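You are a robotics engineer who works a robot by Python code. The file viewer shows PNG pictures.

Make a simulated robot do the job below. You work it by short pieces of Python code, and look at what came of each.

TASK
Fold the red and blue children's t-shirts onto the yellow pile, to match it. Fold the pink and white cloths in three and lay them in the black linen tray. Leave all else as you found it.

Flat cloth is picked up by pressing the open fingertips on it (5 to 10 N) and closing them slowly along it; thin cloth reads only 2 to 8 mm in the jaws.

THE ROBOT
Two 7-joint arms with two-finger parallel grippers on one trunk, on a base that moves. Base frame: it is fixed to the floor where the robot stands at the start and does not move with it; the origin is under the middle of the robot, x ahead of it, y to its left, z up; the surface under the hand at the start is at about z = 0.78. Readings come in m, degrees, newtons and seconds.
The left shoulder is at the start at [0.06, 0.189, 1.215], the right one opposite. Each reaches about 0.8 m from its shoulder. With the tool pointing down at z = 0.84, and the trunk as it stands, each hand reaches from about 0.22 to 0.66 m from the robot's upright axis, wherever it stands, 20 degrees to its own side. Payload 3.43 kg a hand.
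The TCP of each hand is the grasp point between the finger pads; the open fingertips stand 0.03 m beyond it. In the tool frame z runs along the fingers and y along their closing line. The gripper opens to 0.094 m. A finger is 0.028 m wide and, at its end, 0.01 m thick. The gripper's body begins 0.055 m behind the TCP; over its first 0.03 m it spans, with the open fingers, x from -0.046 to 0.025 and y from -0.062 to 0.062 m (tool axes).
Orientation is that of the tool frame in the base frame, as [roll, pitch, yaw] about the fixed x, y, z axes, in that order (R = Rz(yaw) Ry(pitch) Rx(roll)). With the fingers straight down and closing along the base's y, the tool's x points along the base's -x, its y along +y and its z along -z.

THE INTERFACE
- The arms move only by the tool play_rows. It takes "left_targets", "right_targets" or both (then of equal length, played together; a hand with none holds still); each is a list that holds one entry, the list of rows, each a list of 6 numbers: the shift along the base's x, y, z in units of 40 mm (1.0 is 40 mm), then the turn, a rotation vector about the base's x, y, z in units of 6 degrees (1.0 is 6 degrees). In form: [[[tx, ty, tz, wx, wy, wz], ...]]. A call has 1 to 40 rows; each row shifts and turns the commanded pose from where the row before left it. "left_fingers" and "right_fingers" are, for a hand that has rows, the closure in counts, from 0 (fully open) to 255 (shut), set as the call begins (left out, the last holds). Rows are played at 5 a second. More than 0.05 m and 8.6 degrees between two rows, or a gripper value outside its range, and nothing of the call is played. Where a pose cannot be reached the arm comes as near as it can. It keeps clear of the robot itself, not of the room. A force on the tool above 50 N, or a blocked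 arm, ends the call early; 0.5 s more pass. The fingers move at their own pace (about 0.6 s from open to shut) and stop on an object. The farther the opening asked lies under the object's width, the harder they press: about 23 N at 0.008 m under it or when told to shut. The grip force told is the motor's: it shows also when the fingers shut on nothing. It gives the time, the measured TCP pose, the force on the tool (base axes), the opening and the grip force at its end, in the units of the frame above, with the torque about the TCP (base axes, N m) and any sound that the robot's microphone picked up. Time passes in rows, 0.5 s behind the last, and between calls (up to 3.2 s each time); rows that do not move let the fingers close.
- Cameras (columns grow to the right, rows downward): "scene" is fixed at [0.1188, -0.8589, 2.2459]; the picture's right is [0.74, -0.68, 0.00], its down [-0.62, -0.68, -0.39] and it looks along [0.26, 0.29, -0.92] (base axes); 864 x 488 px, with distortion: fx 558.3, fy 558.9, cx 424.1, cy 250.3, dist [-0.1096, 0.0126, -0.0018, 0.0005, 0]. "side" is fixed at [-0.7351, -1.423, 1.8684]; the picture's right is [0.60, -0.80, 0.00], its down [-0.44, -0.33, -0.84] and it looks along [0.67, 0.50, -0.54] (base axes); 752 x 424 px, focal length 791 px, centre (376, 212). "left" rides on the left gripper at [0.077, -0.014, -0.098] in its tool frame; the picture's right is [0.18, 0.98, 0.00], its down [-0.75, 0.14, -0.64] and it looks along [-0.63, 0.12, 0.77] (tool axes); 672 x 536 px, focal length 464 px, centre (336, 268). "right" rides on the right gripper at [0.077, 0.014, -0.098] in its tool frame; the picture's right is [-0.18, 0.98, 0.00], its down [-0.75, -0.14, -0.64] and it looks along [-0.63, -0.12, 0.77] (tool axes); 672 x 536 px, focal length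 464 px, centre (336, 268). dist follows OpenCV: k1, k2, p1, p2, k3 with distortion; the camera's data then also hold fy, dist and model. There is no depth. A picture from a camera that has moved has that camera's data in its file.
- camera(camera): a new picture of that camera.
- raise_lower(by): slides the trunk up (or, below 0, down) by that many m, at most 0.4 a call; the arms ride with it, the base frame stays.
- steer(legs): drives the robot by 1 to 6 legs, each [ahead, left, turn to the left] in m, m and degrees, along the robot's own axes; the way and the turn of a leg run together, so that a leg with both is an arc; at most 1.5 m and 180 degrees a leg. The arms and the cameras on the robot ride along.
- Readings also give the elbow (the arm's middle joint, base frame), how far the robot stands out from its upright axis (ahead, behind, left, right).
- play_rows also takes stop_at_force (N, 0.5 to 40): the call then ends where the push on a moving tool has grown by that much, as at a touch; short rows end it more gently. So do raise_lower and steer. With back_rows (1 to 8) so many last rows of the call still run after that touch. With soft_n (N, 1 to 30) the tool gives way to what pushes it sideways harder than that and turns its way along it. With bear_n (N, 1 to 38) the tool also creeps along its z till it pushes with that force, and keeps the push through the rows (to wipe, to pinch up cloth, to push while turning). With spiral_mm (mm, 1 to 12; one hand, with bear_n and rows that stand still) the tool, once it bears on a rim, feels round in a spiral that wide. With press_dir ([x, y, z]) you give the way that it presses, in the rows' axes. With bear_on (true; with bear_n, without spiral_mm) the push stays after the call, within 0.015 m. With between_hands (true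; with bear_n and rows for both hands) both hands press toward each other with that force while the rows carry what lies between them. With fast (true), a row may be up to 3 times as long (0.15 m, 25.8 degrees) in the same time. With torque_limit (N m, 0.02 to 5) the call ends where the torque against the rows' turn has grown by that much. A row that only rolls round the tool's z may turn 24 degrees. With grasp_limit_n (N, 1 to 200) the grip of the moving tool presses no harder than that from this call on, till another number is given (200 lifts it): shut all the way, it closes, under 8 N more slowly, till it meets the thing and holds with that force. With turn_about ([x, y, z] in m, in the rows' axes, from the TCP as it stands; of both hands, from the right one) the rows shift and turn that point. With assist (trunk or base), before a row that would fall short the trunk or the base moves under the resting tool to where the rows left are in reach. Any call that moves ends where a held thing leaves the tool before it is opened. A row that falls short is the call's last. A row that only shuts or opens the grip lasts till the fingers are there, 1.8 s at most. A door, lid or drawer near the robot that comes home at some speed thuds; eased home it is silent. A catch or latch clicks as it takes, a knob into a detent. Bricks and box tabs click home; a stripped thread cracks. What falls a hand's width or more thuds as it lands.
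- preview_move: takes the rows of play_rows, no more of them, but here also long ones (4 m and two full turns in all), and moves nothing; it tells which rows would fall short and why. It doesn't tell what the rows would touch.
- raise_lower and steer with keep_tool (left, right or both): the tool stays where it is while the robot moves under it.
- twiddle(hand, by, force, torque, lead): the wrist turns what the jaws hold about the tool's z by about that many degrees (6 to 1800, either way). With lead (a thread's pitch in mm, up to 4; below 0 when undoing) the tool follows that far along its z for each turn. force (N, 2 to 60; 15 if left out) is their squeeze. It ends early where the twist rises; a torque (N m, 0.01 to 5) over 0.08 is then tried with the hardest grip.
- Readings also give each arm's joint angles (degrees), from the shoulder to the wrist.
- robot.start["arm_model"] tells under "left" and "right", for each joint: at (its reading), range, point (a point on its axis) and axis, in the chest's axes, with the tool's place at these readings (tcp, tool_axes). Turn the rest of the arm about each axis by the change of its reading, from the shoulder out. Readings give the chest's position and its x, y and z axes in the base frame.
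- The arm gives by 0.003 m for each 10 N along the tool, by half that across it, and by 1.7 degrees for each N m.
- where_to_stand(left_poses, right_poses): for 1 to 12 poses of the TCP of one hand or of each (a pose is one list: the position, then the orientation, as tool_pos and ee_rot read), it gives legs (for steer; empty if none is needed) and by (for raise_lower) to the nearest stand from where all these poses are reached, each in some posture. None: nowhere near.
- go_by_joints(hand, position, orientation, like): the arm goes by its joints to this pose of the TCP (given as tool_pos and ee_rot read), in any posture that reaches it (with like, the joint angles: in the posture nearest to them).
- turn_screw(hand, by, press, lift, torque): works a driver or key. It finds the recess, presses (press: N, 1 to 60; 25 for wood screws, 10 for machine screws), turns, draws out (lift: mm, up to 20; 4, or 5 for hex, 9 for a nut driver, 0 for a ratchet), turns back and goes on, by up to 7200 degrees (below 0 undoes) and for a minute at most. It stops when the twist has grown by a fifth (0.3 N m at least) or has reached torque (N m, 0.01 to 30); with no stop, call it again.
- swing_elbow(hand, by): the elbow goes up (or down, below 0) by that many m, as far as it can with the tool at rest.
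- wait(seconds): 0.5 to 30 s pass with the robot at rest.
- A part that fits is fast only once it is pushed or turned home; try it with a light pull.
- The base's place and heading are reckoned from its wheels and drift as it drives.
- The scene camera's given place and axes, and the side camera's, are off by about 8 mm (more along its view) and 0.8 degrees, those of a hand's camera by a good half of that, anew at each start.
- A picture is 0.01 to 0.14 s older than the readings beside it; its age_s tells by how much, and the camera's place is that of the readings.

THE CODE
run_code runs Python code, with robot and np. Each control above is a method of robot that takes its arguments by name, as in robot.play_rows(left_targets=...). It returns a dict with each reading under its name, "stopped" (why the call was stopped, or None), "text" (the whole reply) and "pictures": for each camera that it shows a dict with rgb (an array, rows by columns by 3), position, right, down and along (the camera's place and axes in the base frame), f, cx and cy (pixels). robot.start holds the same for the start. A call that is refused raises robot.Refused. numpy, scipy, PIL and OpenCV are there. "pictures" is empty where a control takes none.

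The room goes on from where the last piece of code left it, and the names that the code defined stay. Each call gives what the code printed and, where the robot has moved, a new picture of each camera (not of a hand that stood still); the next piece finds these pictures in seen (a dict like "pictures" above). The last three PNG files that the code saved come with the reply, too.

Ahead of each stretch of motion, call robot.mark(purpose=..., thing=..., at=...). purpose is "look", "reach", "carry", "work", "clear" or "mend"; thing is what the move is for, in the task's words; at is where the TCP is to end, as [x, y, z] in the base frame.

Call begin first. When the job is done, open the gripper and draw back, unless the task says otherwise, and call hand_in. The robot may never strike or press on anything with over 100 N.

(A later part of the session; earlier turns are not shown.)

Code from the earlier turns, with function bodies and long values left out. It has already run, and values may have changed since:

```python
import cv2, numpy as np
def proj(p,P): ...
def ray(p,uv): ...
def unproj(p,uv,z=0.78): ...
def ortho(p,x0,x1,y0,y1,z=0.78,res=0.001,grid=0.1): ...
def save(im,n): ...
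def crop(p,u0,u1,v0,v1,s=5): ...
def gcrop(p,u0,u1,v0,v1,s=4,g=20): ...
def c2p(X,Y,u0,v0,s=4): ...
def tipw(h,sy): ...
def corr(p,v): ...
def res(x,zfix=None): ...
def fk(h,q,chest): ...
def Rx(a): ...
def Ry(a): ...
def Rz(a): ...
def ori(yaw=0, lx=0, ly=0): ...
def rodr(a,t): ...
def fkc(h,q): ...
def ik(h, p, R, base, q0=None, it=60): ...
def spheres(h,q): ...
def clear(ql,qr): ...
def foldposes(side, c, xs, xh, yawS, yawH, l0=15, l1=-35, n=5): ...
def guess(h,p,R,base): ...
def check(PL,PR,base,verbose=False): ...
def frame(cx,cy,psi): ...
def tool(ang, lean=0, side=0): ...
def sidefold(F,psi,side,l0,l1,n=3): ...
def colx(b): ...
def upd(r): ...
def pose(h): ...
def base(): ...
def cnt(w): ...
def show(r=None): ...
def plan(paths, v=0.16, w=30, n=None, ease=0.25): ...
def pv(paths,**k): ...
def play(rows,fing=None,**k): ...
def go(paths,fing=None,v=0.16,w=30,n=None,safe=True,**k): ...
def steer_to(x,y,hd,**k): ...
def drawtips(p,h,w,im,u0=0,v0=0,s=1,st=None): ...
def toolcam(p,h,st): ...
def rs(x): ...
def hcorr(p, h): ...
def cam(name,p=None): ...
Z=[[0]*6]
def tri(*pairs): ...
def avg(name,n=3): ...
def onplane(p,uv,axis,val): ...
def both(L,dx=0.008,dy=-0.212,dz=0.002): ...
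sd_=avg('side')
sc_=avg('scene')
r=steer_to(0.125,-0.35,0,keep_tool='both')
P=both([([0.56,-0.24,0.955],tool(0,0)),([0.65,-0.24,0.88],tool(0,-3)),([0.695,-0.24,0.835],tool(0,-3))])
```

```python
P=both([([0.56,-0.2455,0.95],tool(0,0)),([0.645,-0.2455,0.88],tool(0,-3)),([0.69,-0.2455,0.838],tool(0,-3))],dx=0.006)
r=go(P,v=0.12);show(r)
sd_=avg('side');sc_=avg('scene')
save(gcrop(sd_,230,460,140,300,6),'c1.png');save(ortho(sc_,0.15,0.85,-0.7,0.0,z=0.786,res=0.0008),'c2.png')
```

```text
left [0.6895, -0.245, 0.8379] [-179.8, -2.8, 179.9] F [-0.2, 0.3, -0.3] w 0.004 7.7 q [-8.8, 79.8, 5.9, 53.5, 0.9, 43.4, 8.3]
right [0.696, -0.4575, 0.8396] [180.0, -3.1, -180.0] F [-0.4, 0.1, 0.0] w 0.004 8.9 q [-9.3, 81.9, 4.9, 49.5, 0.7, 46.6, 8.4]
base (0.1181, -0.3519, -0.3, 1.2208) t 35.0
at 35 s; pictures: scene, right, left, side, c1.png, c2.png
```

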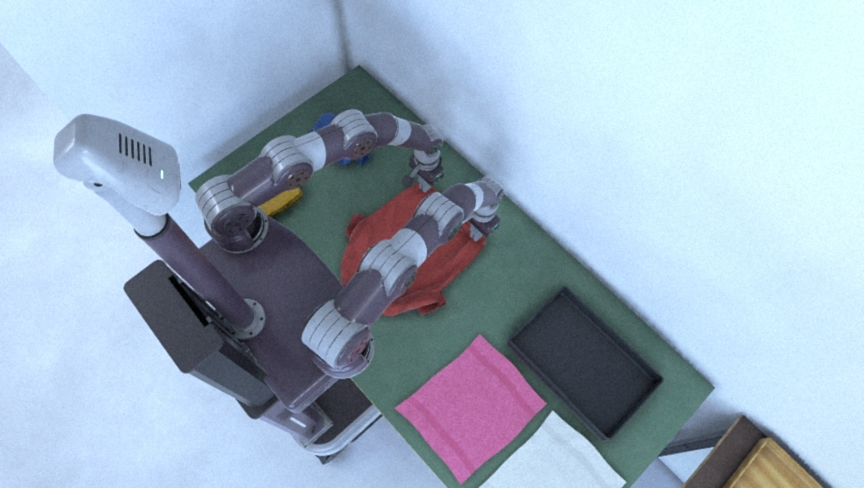

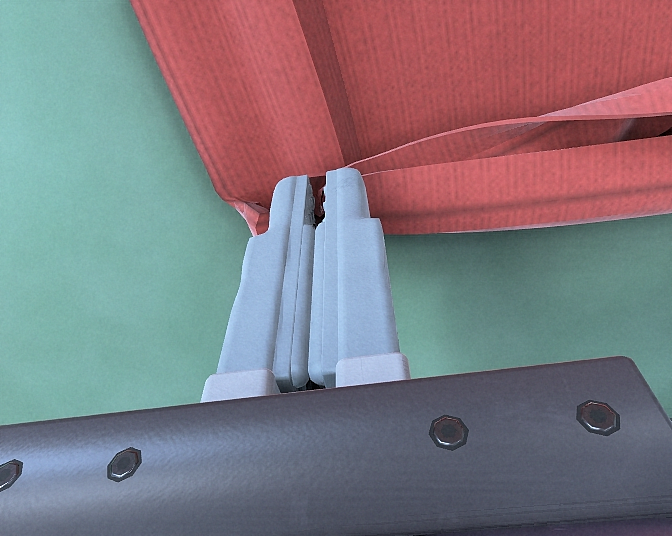

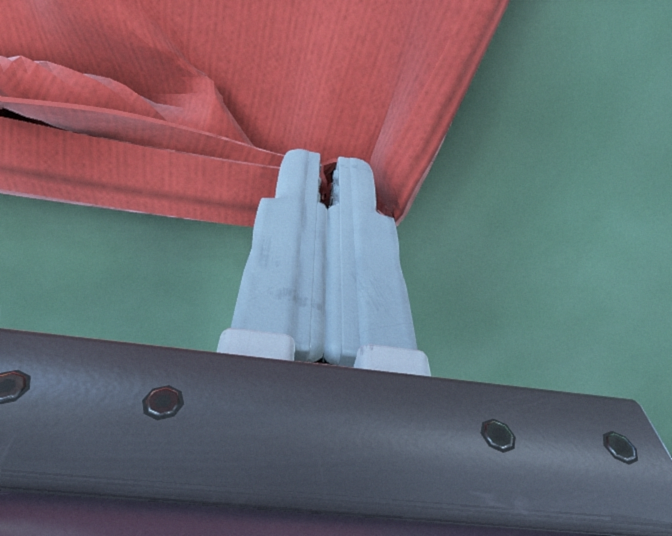

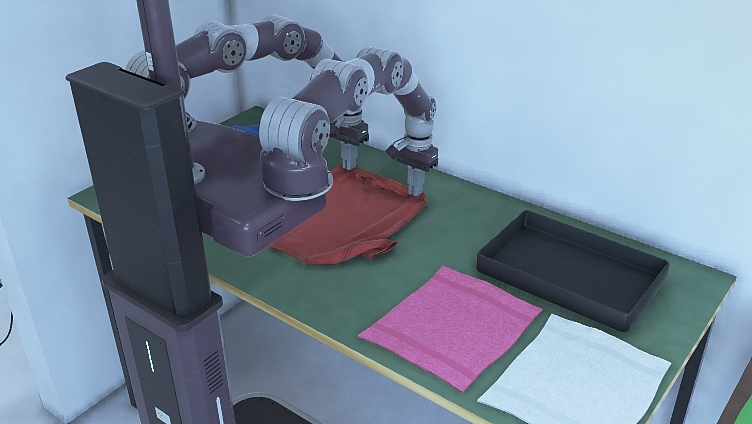

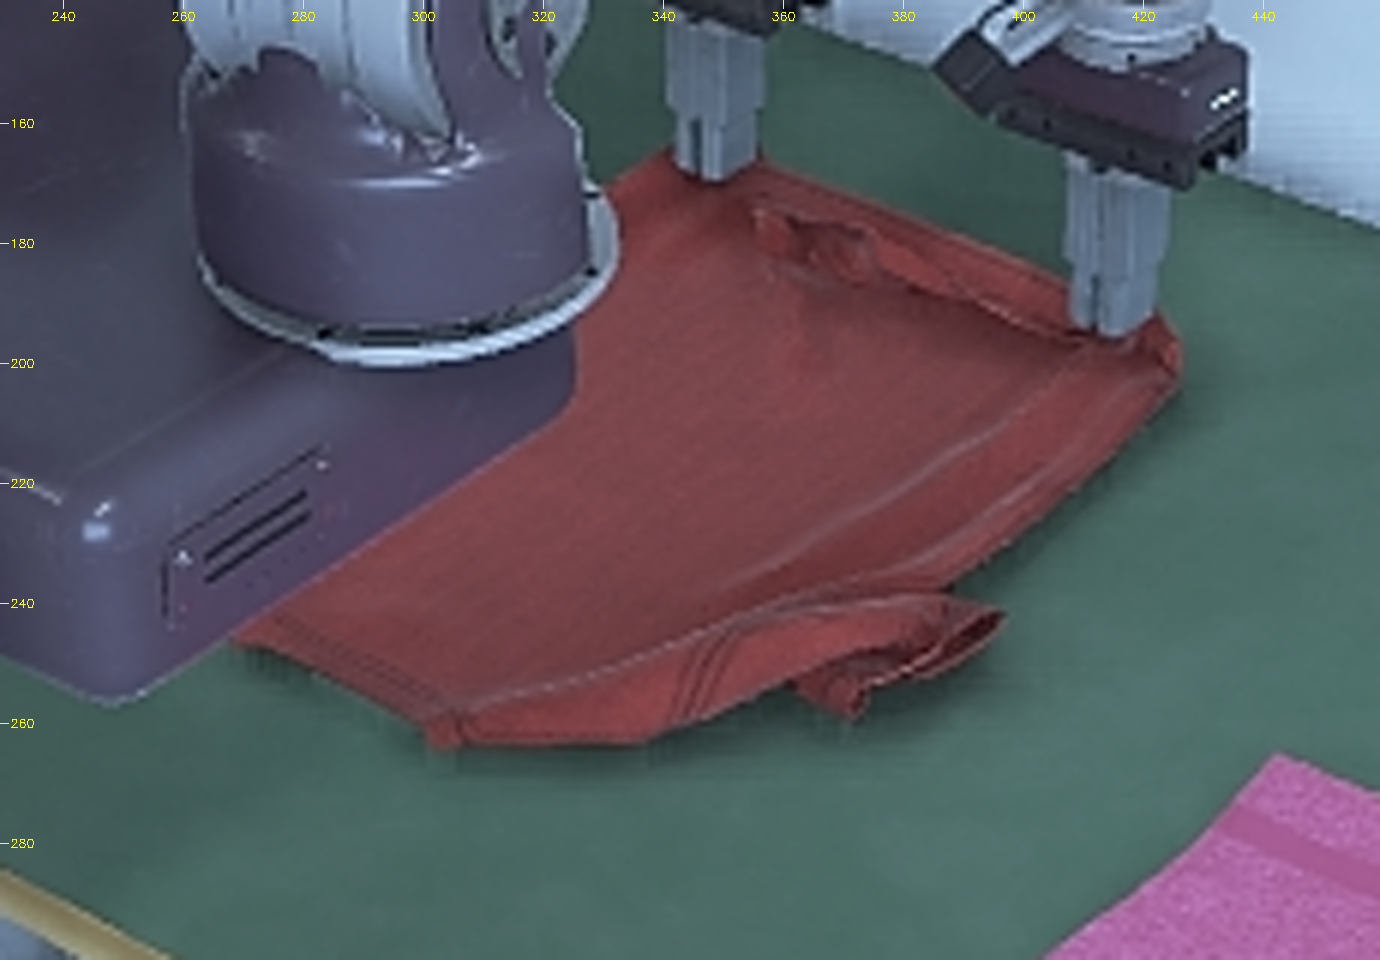

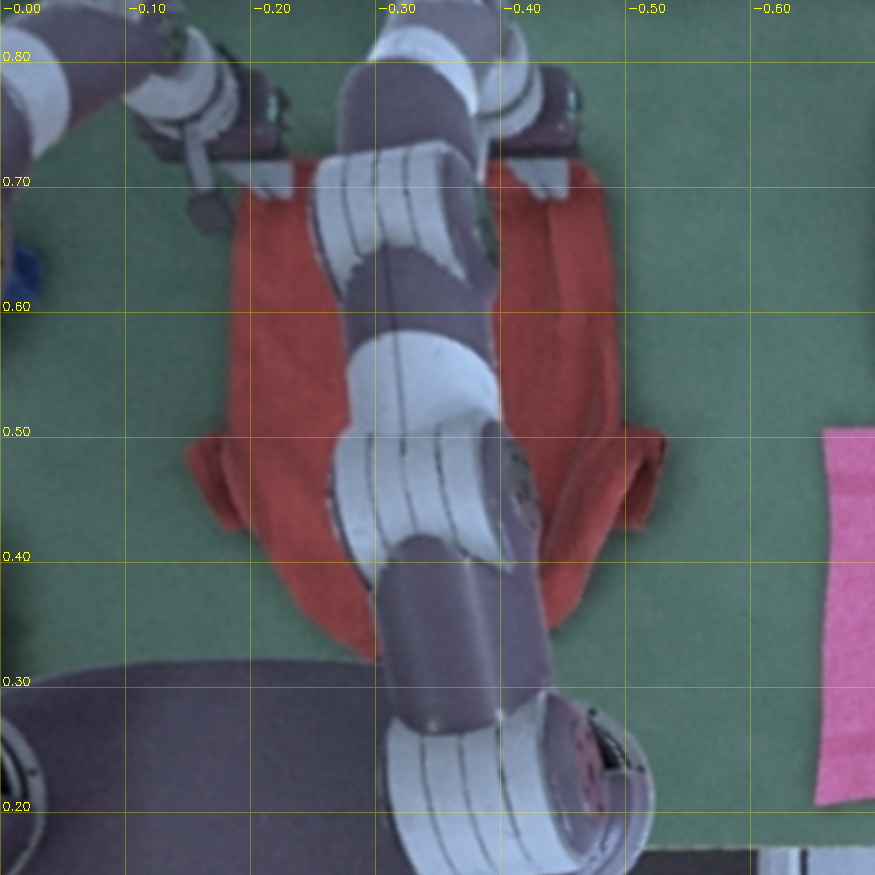

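```python
robot.mark(purpose='clear',thing='red t-shirt',at=[0.70,-0.22,0.90])
P={'left':[([0.695,-0.23,0.836],tool(0,-3)),([0.71,-0.222,0.845],tool(0,0)),([0.705,-0.22,0.90],tool(0,8))],
   'right':[([0.701,-0.473,0.838],tool(0,-3)),([0.716,-0.481,0.847],tool(0,0)),([0.711,-0.483,0.90],tool(0,8))]}
r=go(P,{'left':cnt(0.05),'right':cnt(0.05)},v=0.07);show(r)
sd_=avg('side');sc_=avg('scene')
save(gcrop(sd_,230,460,140,300,6),'c1.png');save(ortho(sc_,0.15,0.85,-0.7,0.0,z=0.786,res=0.0008),'c2.png')
```

```text
left [0.7057, -0.2203, 0.8998] [179.7, 7.6, 179.9] F [-0.1, -0.2, 0.2] w 0.0499 0.0 q [-6.5, 63.6, 11.5, 67.6, -2.4, 29.6, 8.7]
right [0.7108, -0.4826, 0.8994] [179.9, 8.2, -180.0] F [-0.5, 0.3, -0.4] w 0.0503 0.1 q [-6.8, 64.2, 11.9, 65.4, -1.7, 30.2, 8.0]
base (0.1182, -0.3519, -0.3, 1.2208) t 37.5
at 37 s; pictures: scene, right, left, side, c1.png, c2.png
```

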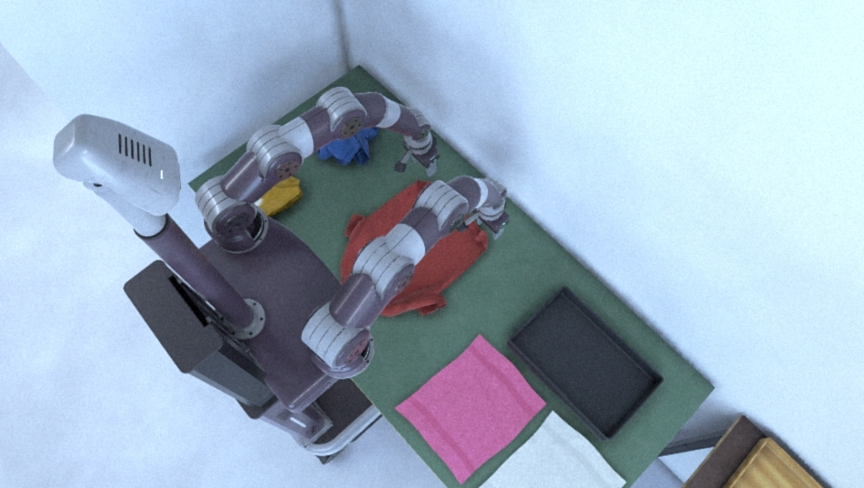

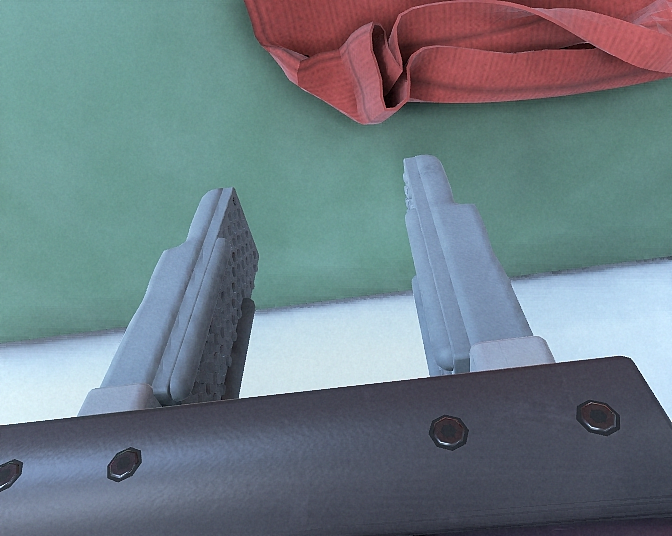

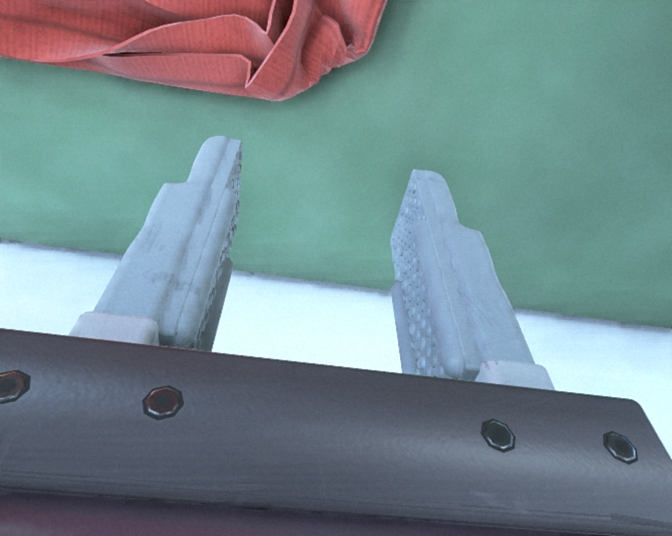

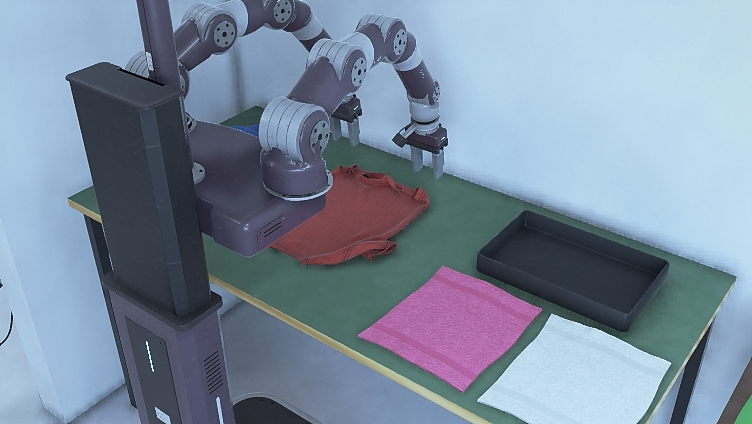

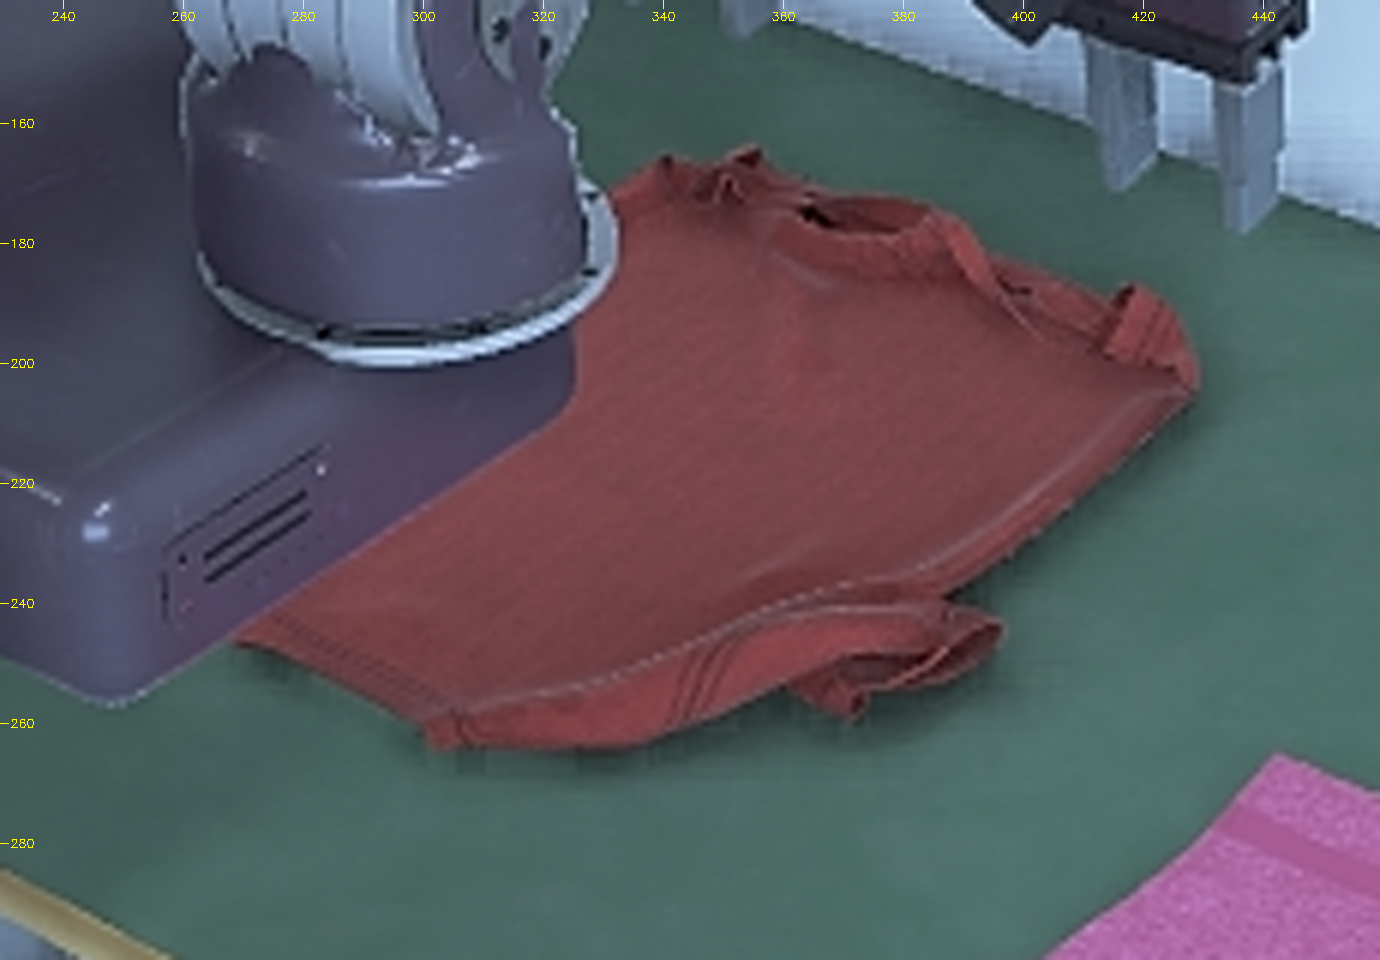

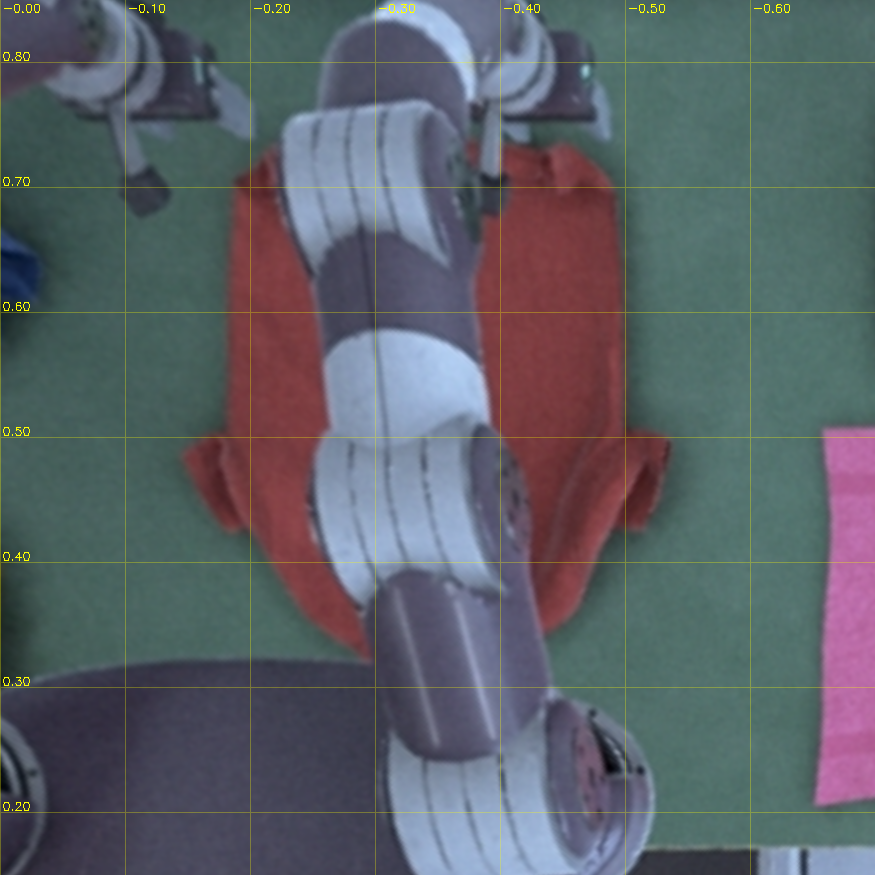

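```python
robot.mark(purpose='mend',thing='red t-shirt hem',at=[0.66,-0.24,0.885])
r=go({'left':[([0.655,-0.24,0.885],tool(0))],'right':[([0.66,-0.46,0.885],tool(0))]},v=0.1);show(r)
L=cam('left');Rr=cam('right')
save(np.hstack([ortho(L,0.58,0.80,-0.40,-0.14,z=0.795,res=0.0004,grid=0.02),ortho(Rr,0.58,0.80,-0.56,-0.30,z=0.795,res=0.0004,grid=0.02)]),'c1.png')
```

```text
left [0.6549, -0.2397, 0.8845] [-179.6, 0.3, 179.9] F [0.0, -0.4, 0.2] w 0.0499 0.0 q [-8.9, 61.5, 14.2, 72.5, 0.5, 31.4, 8.7]
right [0.6608, -0.46, 0.8853] [-179.8, -0.3, 180.0] F [-0.2, 0.3, -0.1] w 0.0503 0.0 q [-9.9, 62.9, 13.7, 69.2, -0.3, 34.3, 9.9]
base (0.1182, -0.3519, -0.3, 1.2208) t 38.8
at 39 s; pictures: scene, right, left, side, c1.png
```

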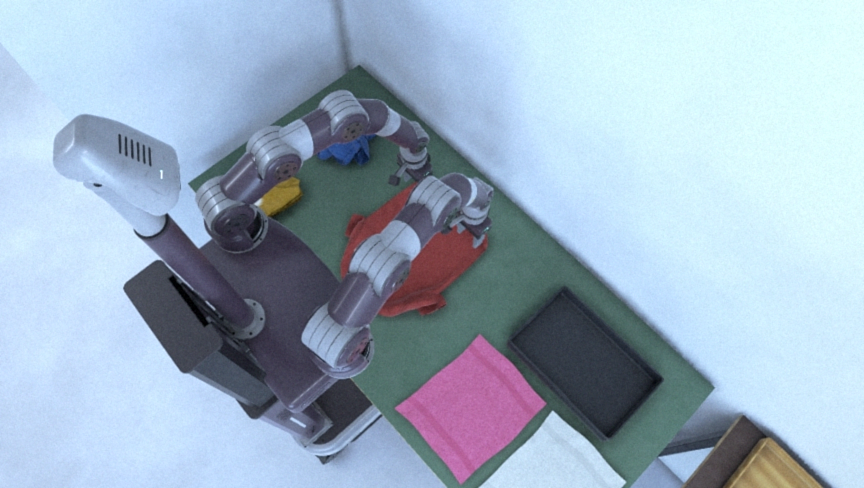

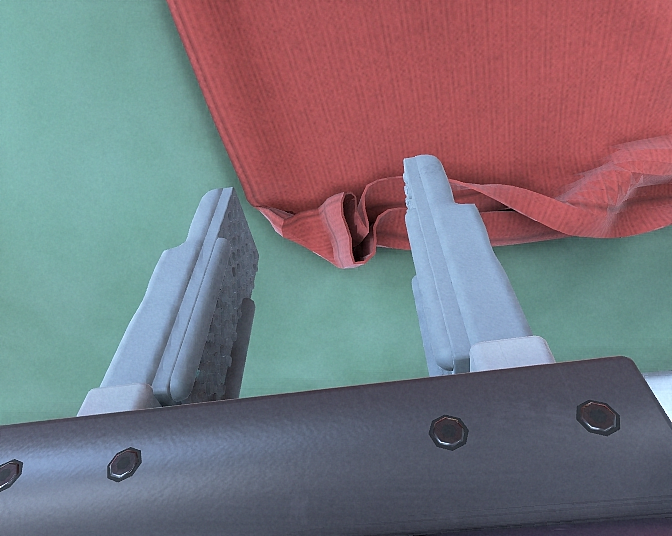

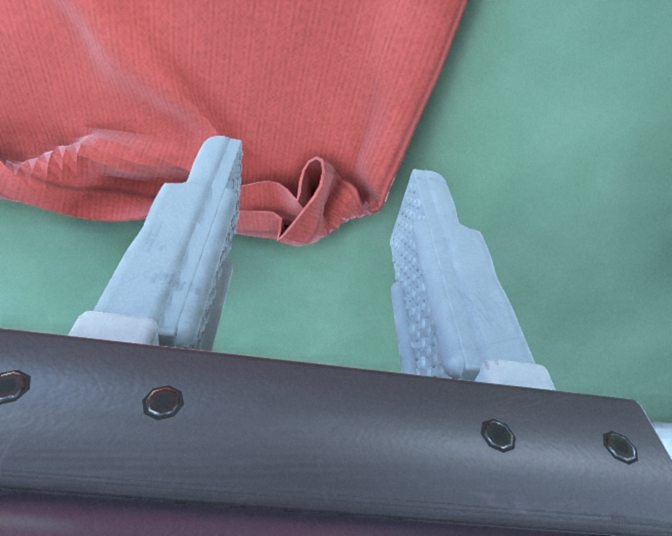

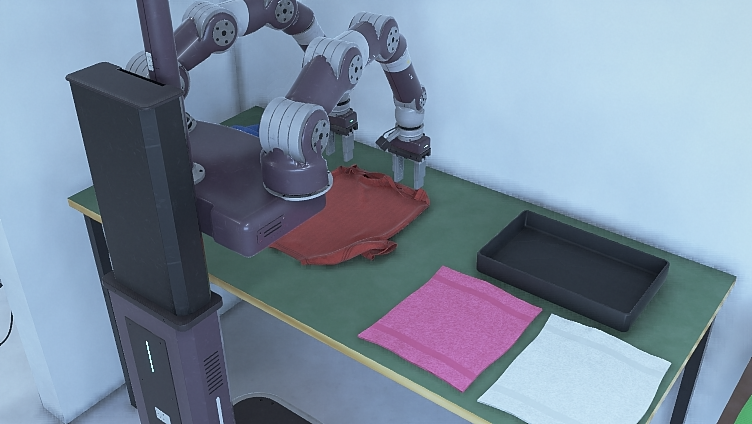

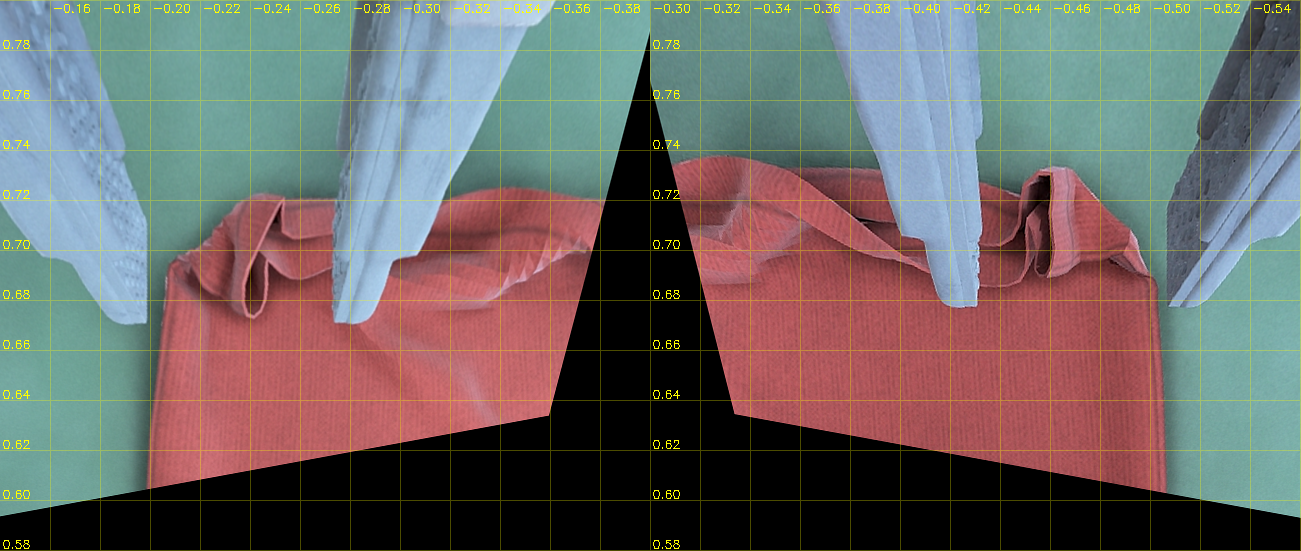

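```python
robot.mark(purpose='mend',thing='red t-shirt hem',at=[0.765,-0.185,0.82])
r=go({'left':[([0.645,-0.268,0.85],tool(0)),([0.645,-0.268,0.821],tool(0))],'right':[([0.655,-0.432,0.85],tool(0)),([0.655,-0.432,0.823],tool(0))]},{'left':255,'right':255},v=0.1,grasp_limit_n=200);show(r)
r=play({'left':Z*6,'right':Z*6},bear_n=3);show(r)
```

```text
left [0.645, -0.2686, 0.8214] [180.0, -0.2, -179.6] F [0.1, 0.0, 0.2] w 0.0 18.3 q [-12.7, 71.5, 14.4, 65.3, 0.0, 28.9, 13.5]
right [0.6546, -0.4318, 0.8235] [180.0, -0.1, 179.9] F [-0.5, 0.1, 0.3] w 0.0 16.2 q [-13.2, 73.0, 13.7, 61.7, 0.1, 31.6, 12.9]
base (0.1182, -0.3519, -0.3, 1.2208) t 40.4
left [0.6449, -0.2684, 0.8149] [180.0, -0.2, -179.6] F [0.1, -0.1, 0.2] w 0.0 18.2 q [-12.7, 72.6, 14.4, 64.5, 0.0, 28.7, 13.5]
right [0.6547, -0.4319, 0.8166] [180.0, -0.2, 179.9] F [-0.2, 0.2, 0.1] w 0.0 16.4 q [-13.2, 74.2, 13.6, 60.8, 0.1, 31.4, 12.9]
base (0.1182, -0.3519, -0.3, 1.2208) t 42.1
at 42 s; pictures: scene, right, left, side
```

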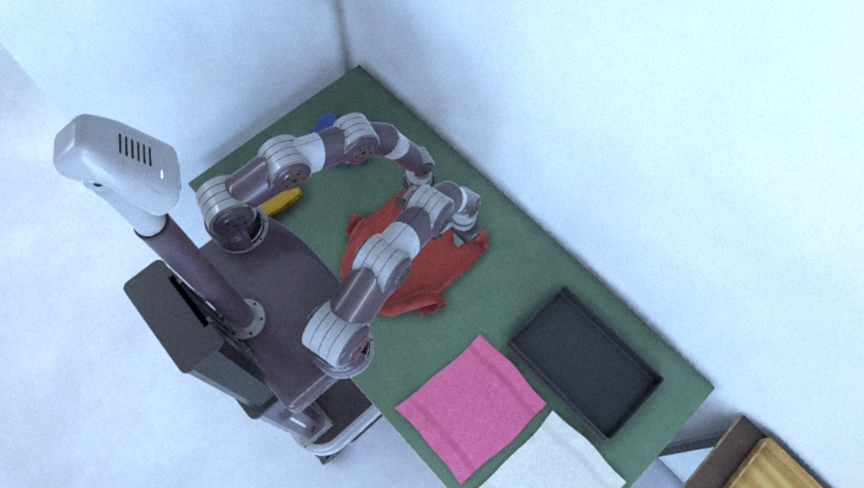

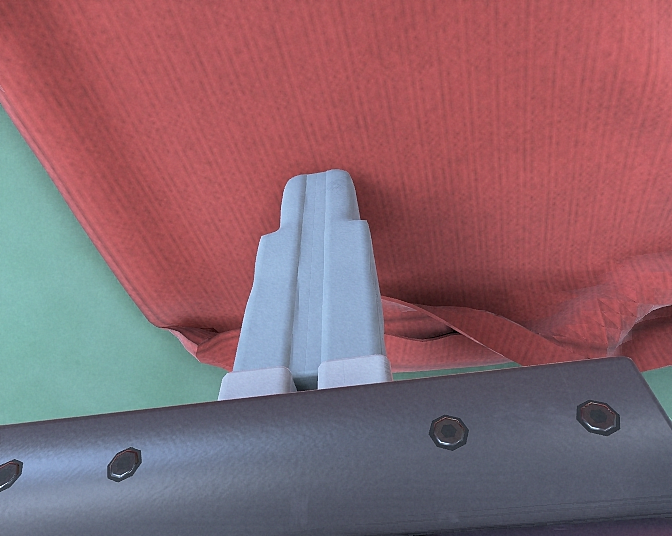

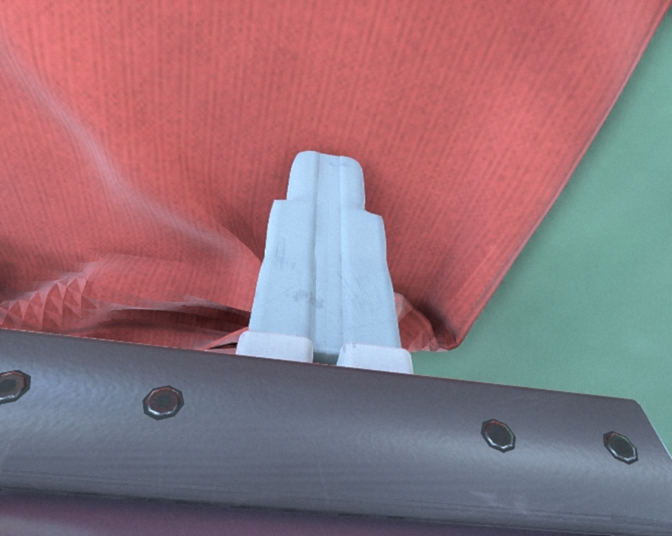

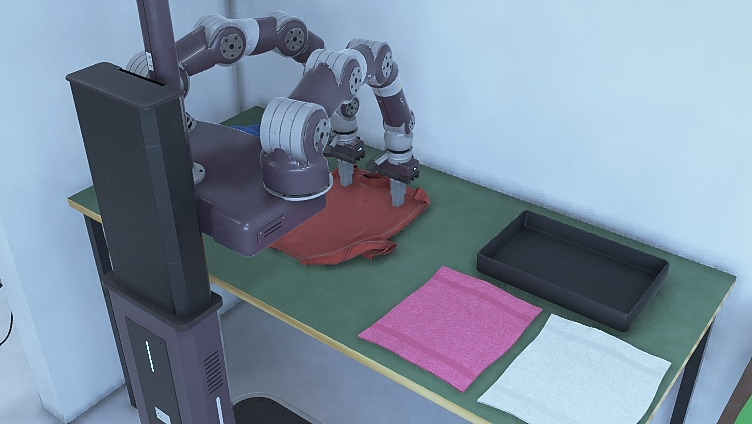

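```python
def zl(l): return 0.03*np.cos(np.radians(l))+0.0132*np.sin(np.radians(abs(l)))-0.03
P={'left':[([0.665,-0.255,0.8175],tool(0)),([0.705,-0.225,0.8175],tool(0,0)),([0.735,-0.203,0.8175+zl(10)],tool(0,10)),([0.765,-0.185,0.8175+zl(19)],tool(0,19))],
   'right':[([0.675,-0.445,0.8185],tool(0)),([0.71,-0.472,0.8185],tool(0,1)),([0.742,-0.495,0.8185+zl(11)],tool(0,11)),([0.772,-0.513,0.8185+zl(21)],tool(0,21))]}
r=go(P,v=0.06);show(r)
sd_=avg('side');sc_=avg('scene')
save(gcrop(sd_,230,460,140,300,6),'c1.png');save(ortho(sc_,0.15,0.85,-0.7,0.0,z=0.786,res=0.0008),'c2.png')
```

```text
left [0.7658, -0.1854, 0.8197] [179.6, 19.2, 179.8] F [0.1, -0.2, 0.6] w 0.0 18.3 q [-2.4, 82.3, 9.4, 49.1, -3.6, 19.9, 5.8]
right [0.7717, -0.5132, 0.8218] [180.0, 21.4, -179.9] F [-0.6, 0.7, -0.3] w 0.0 16.3 q [-3.3, 82.2, 10.3, 47.8, -3.4, 18.1, 5.9]
base (0.1182, -0.3519, -0.3, 1.2208) t 45.5
at 46 s; pictures: scene, right, left, side, c1.png, c2.png
```

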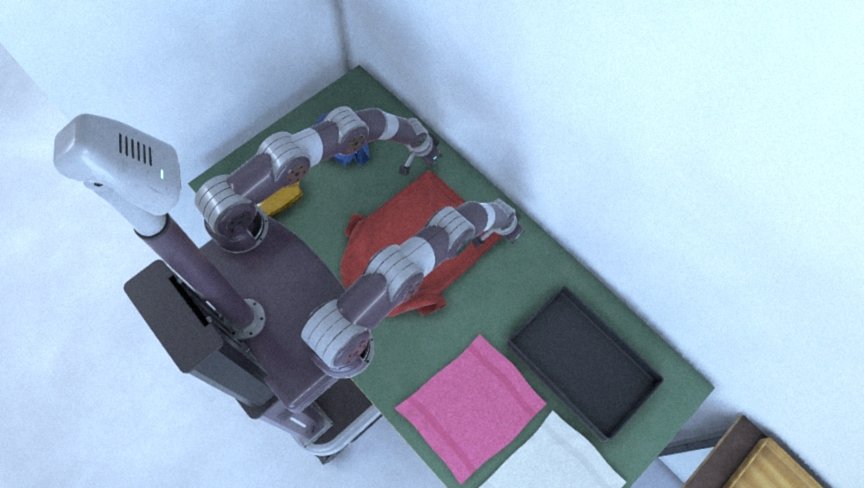

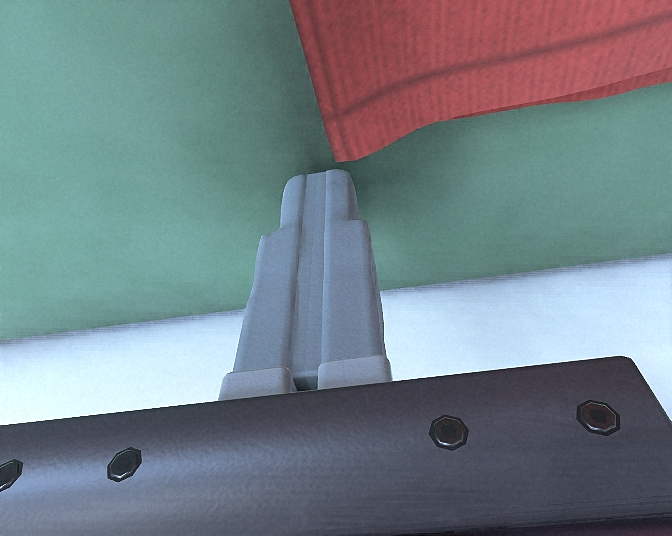

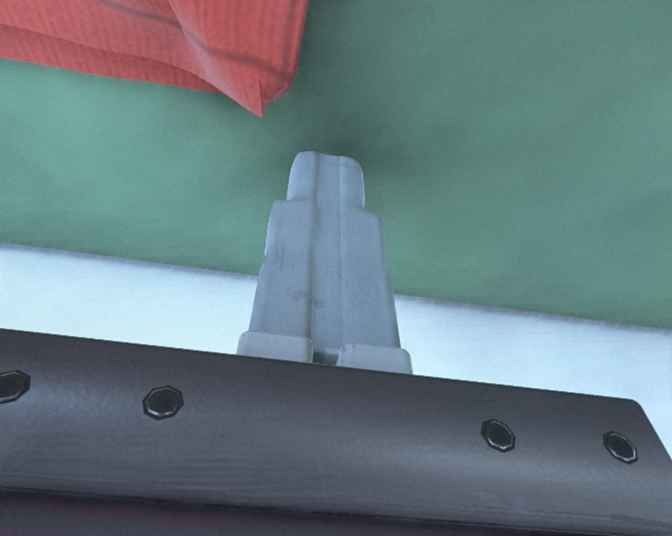

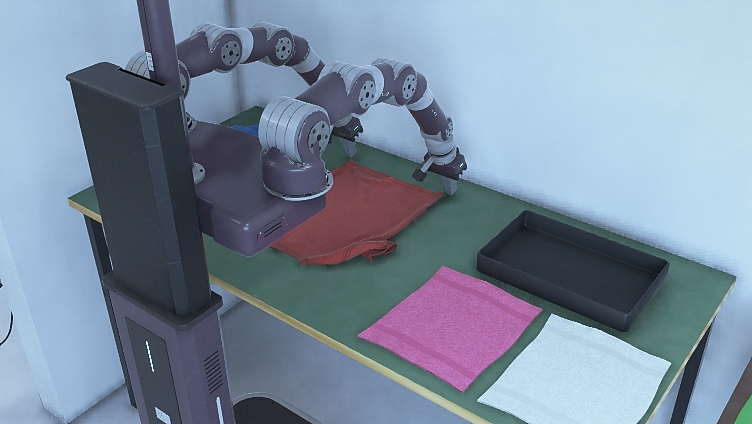

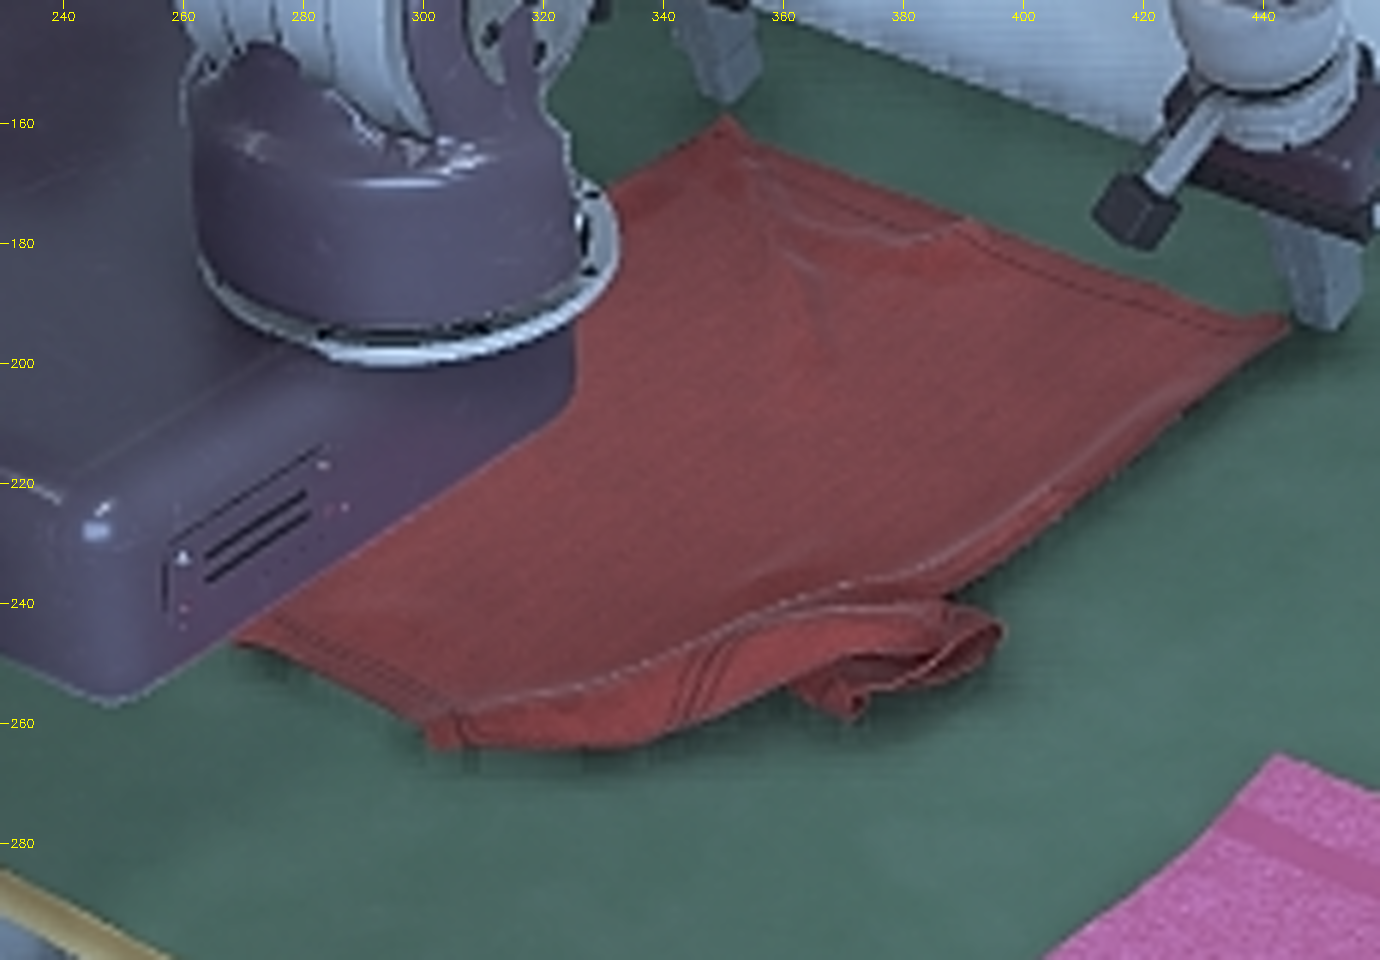

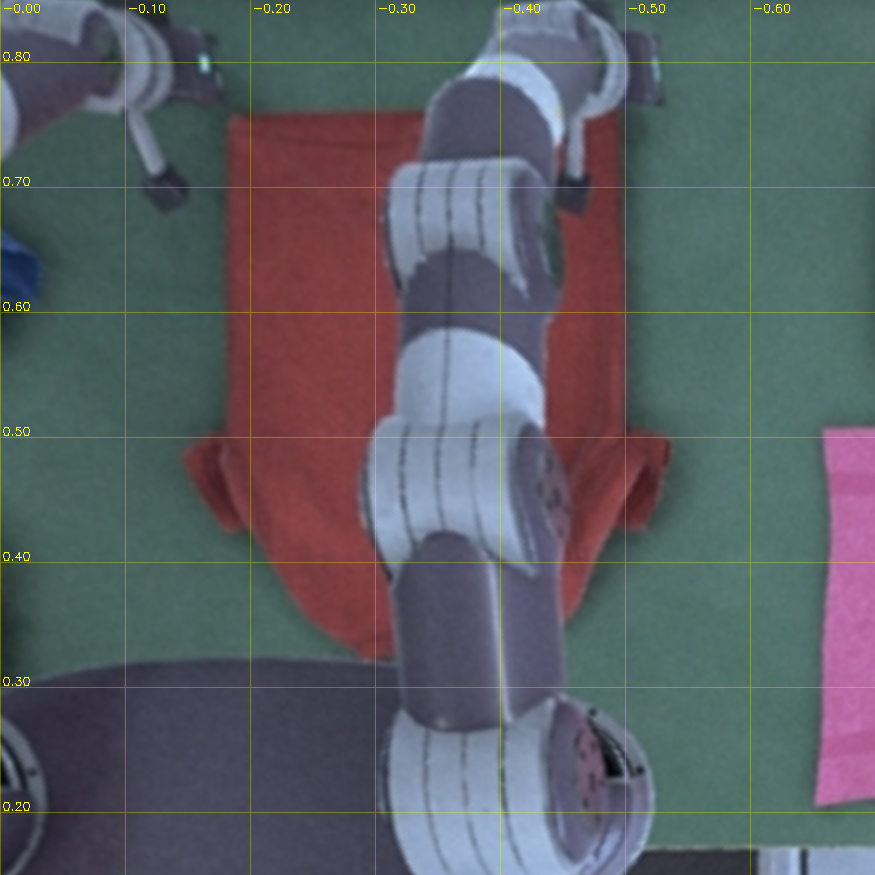

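```python
robot.mark(purpose='mend',thing='red t-shirt sleeves',at=[0.43,-0.17,0.82])
P={'left':[([0.74,-0.18,0.87],tool(0,15)),([0.425,-0.175,0.90],tool(0))],'right':[([0.745,-0.515,0.87],tool(0,15)),([0.43,-0.525,0.90],tool(0))]}
r=go(P,v=0.18);show(r)
L=cam('left');Rr=cam('right')
save(np.hstack([ortho(L,0.36,0.58,-0.30,-0.08,z=0.79,res=0.0004,grid=0.02),ortho(Rr,0.36,0.58,-0.62,-0.40,z=0.79,res=0.0004,grid=0.02)]),'c1.png')
```

```text
left [0.4245, -0.1746, 0.9005] [-179.9, 0.0, -180.0] F [0.2, -0.1, 0.1] w 0.0 17.8 q [-2.6, 30.0, 40.3, 117.1, -0.9, -7.5, 3.8]
right [0.43, -0.5255, 0.9003] [179.9, 0.3, -179.9] F [-0.1, 0.1, 0.2] w 0.0 16.3 q [-3.6, 29.6, 41.3, 115.0, -0.3, -6.2, 3.5]
base (0.1182, -0.3519, -0.3, 1.2206) t 48.5
at 49 s; pictures: scene, right, left, side, c1.png
```

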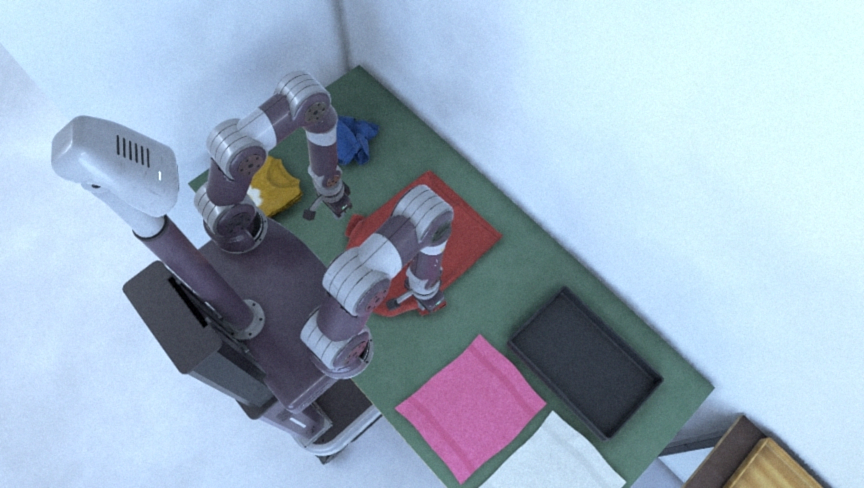

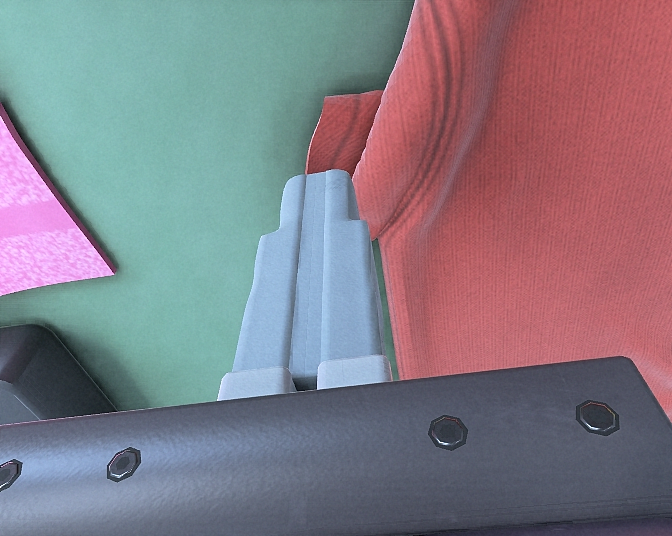

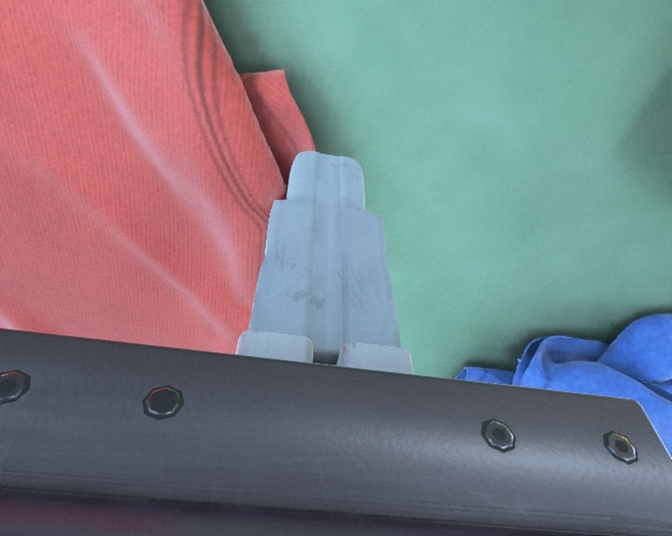

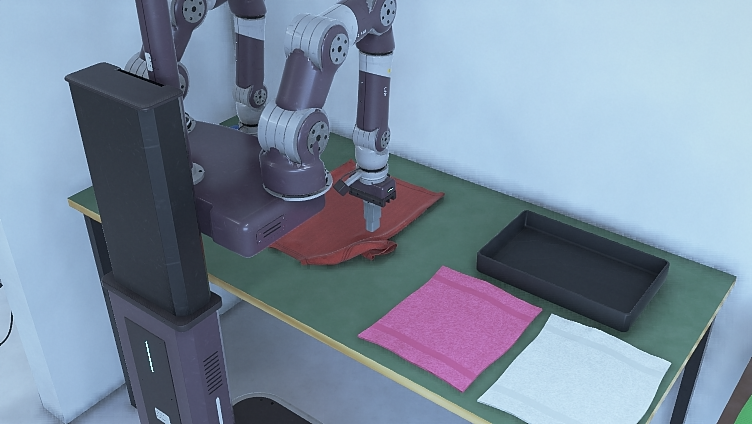

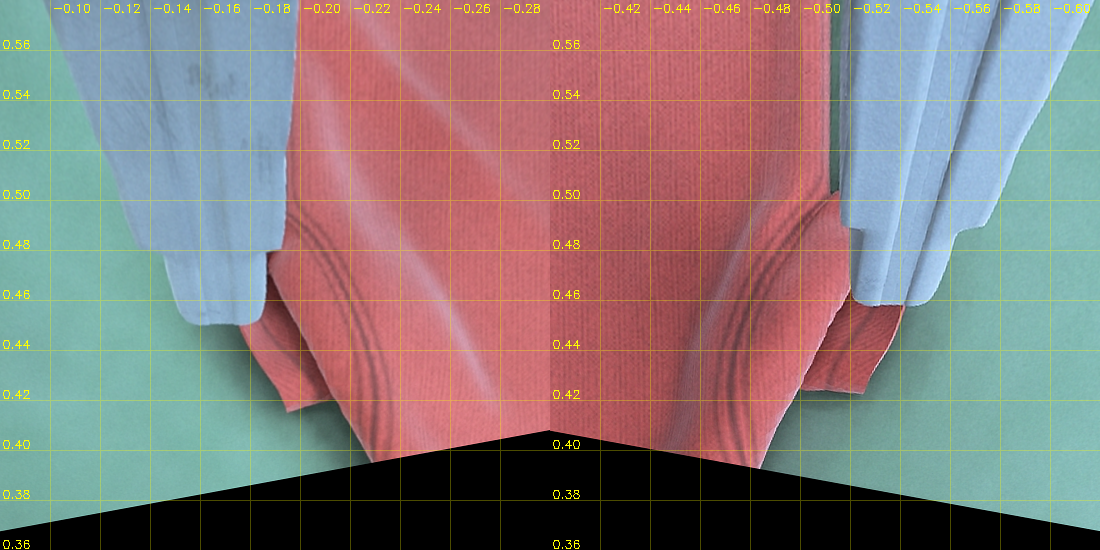

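```python
r=go({'left':[([0.428,-0.186,0.83],tool(0)),([0.428,-0.189,0.8155],tool(0))],'right':[([0.434,-0.527,0.83],tool(0)),([0.434,-0.524,0.817],tool(0))]},v=0.1);show(r)
r=play({'left':Z*6,'right':Z*6},bear_n=4);show(r)
```

```text
left [0.4277, -0.1892, 0.8157] [180.0, -0.1, 179.9] F [-0.2, 0.1, 0.2] w 0.0 17.9 q [-5.9, 46.9, 43.8, 102.7, -0.2, -13.4, 6.4]
right [0.4331, -0.5236, 0.8164] [180.0, -0.3, -179.9] F [-0.3, -0.2, 0.5] w 0.0 16.7 q [-4.0, 46.2, 44.5, 100.9, -0.1, -11.4, 3.7]
base (0.1181, -0.3519, -0.3, 1.2206) t 50.3
left [0.4277, -0.1887, 0.8123] [-179.9, 0.1, -180.0] F [0.6, -0.1, 3.9] w 0.0 18.2 q [-5.8, 47.6, 44.0, 102.1, -0.4, -13.8, 6.5]
right [0.4335, -0.5243, 0.8146] [179.9, -0.3, -179.9] F [-0.4, 0.8, 2.6] w 0.0 15.9 q [-3.9, 46.7, 44.5, 100.5, -0.3, -11.5, 3.7]
base (0.1182, -0.3519, -0.3, 1.2207) t 51.9
at 52 s; pictures: scene, right, left, side
```

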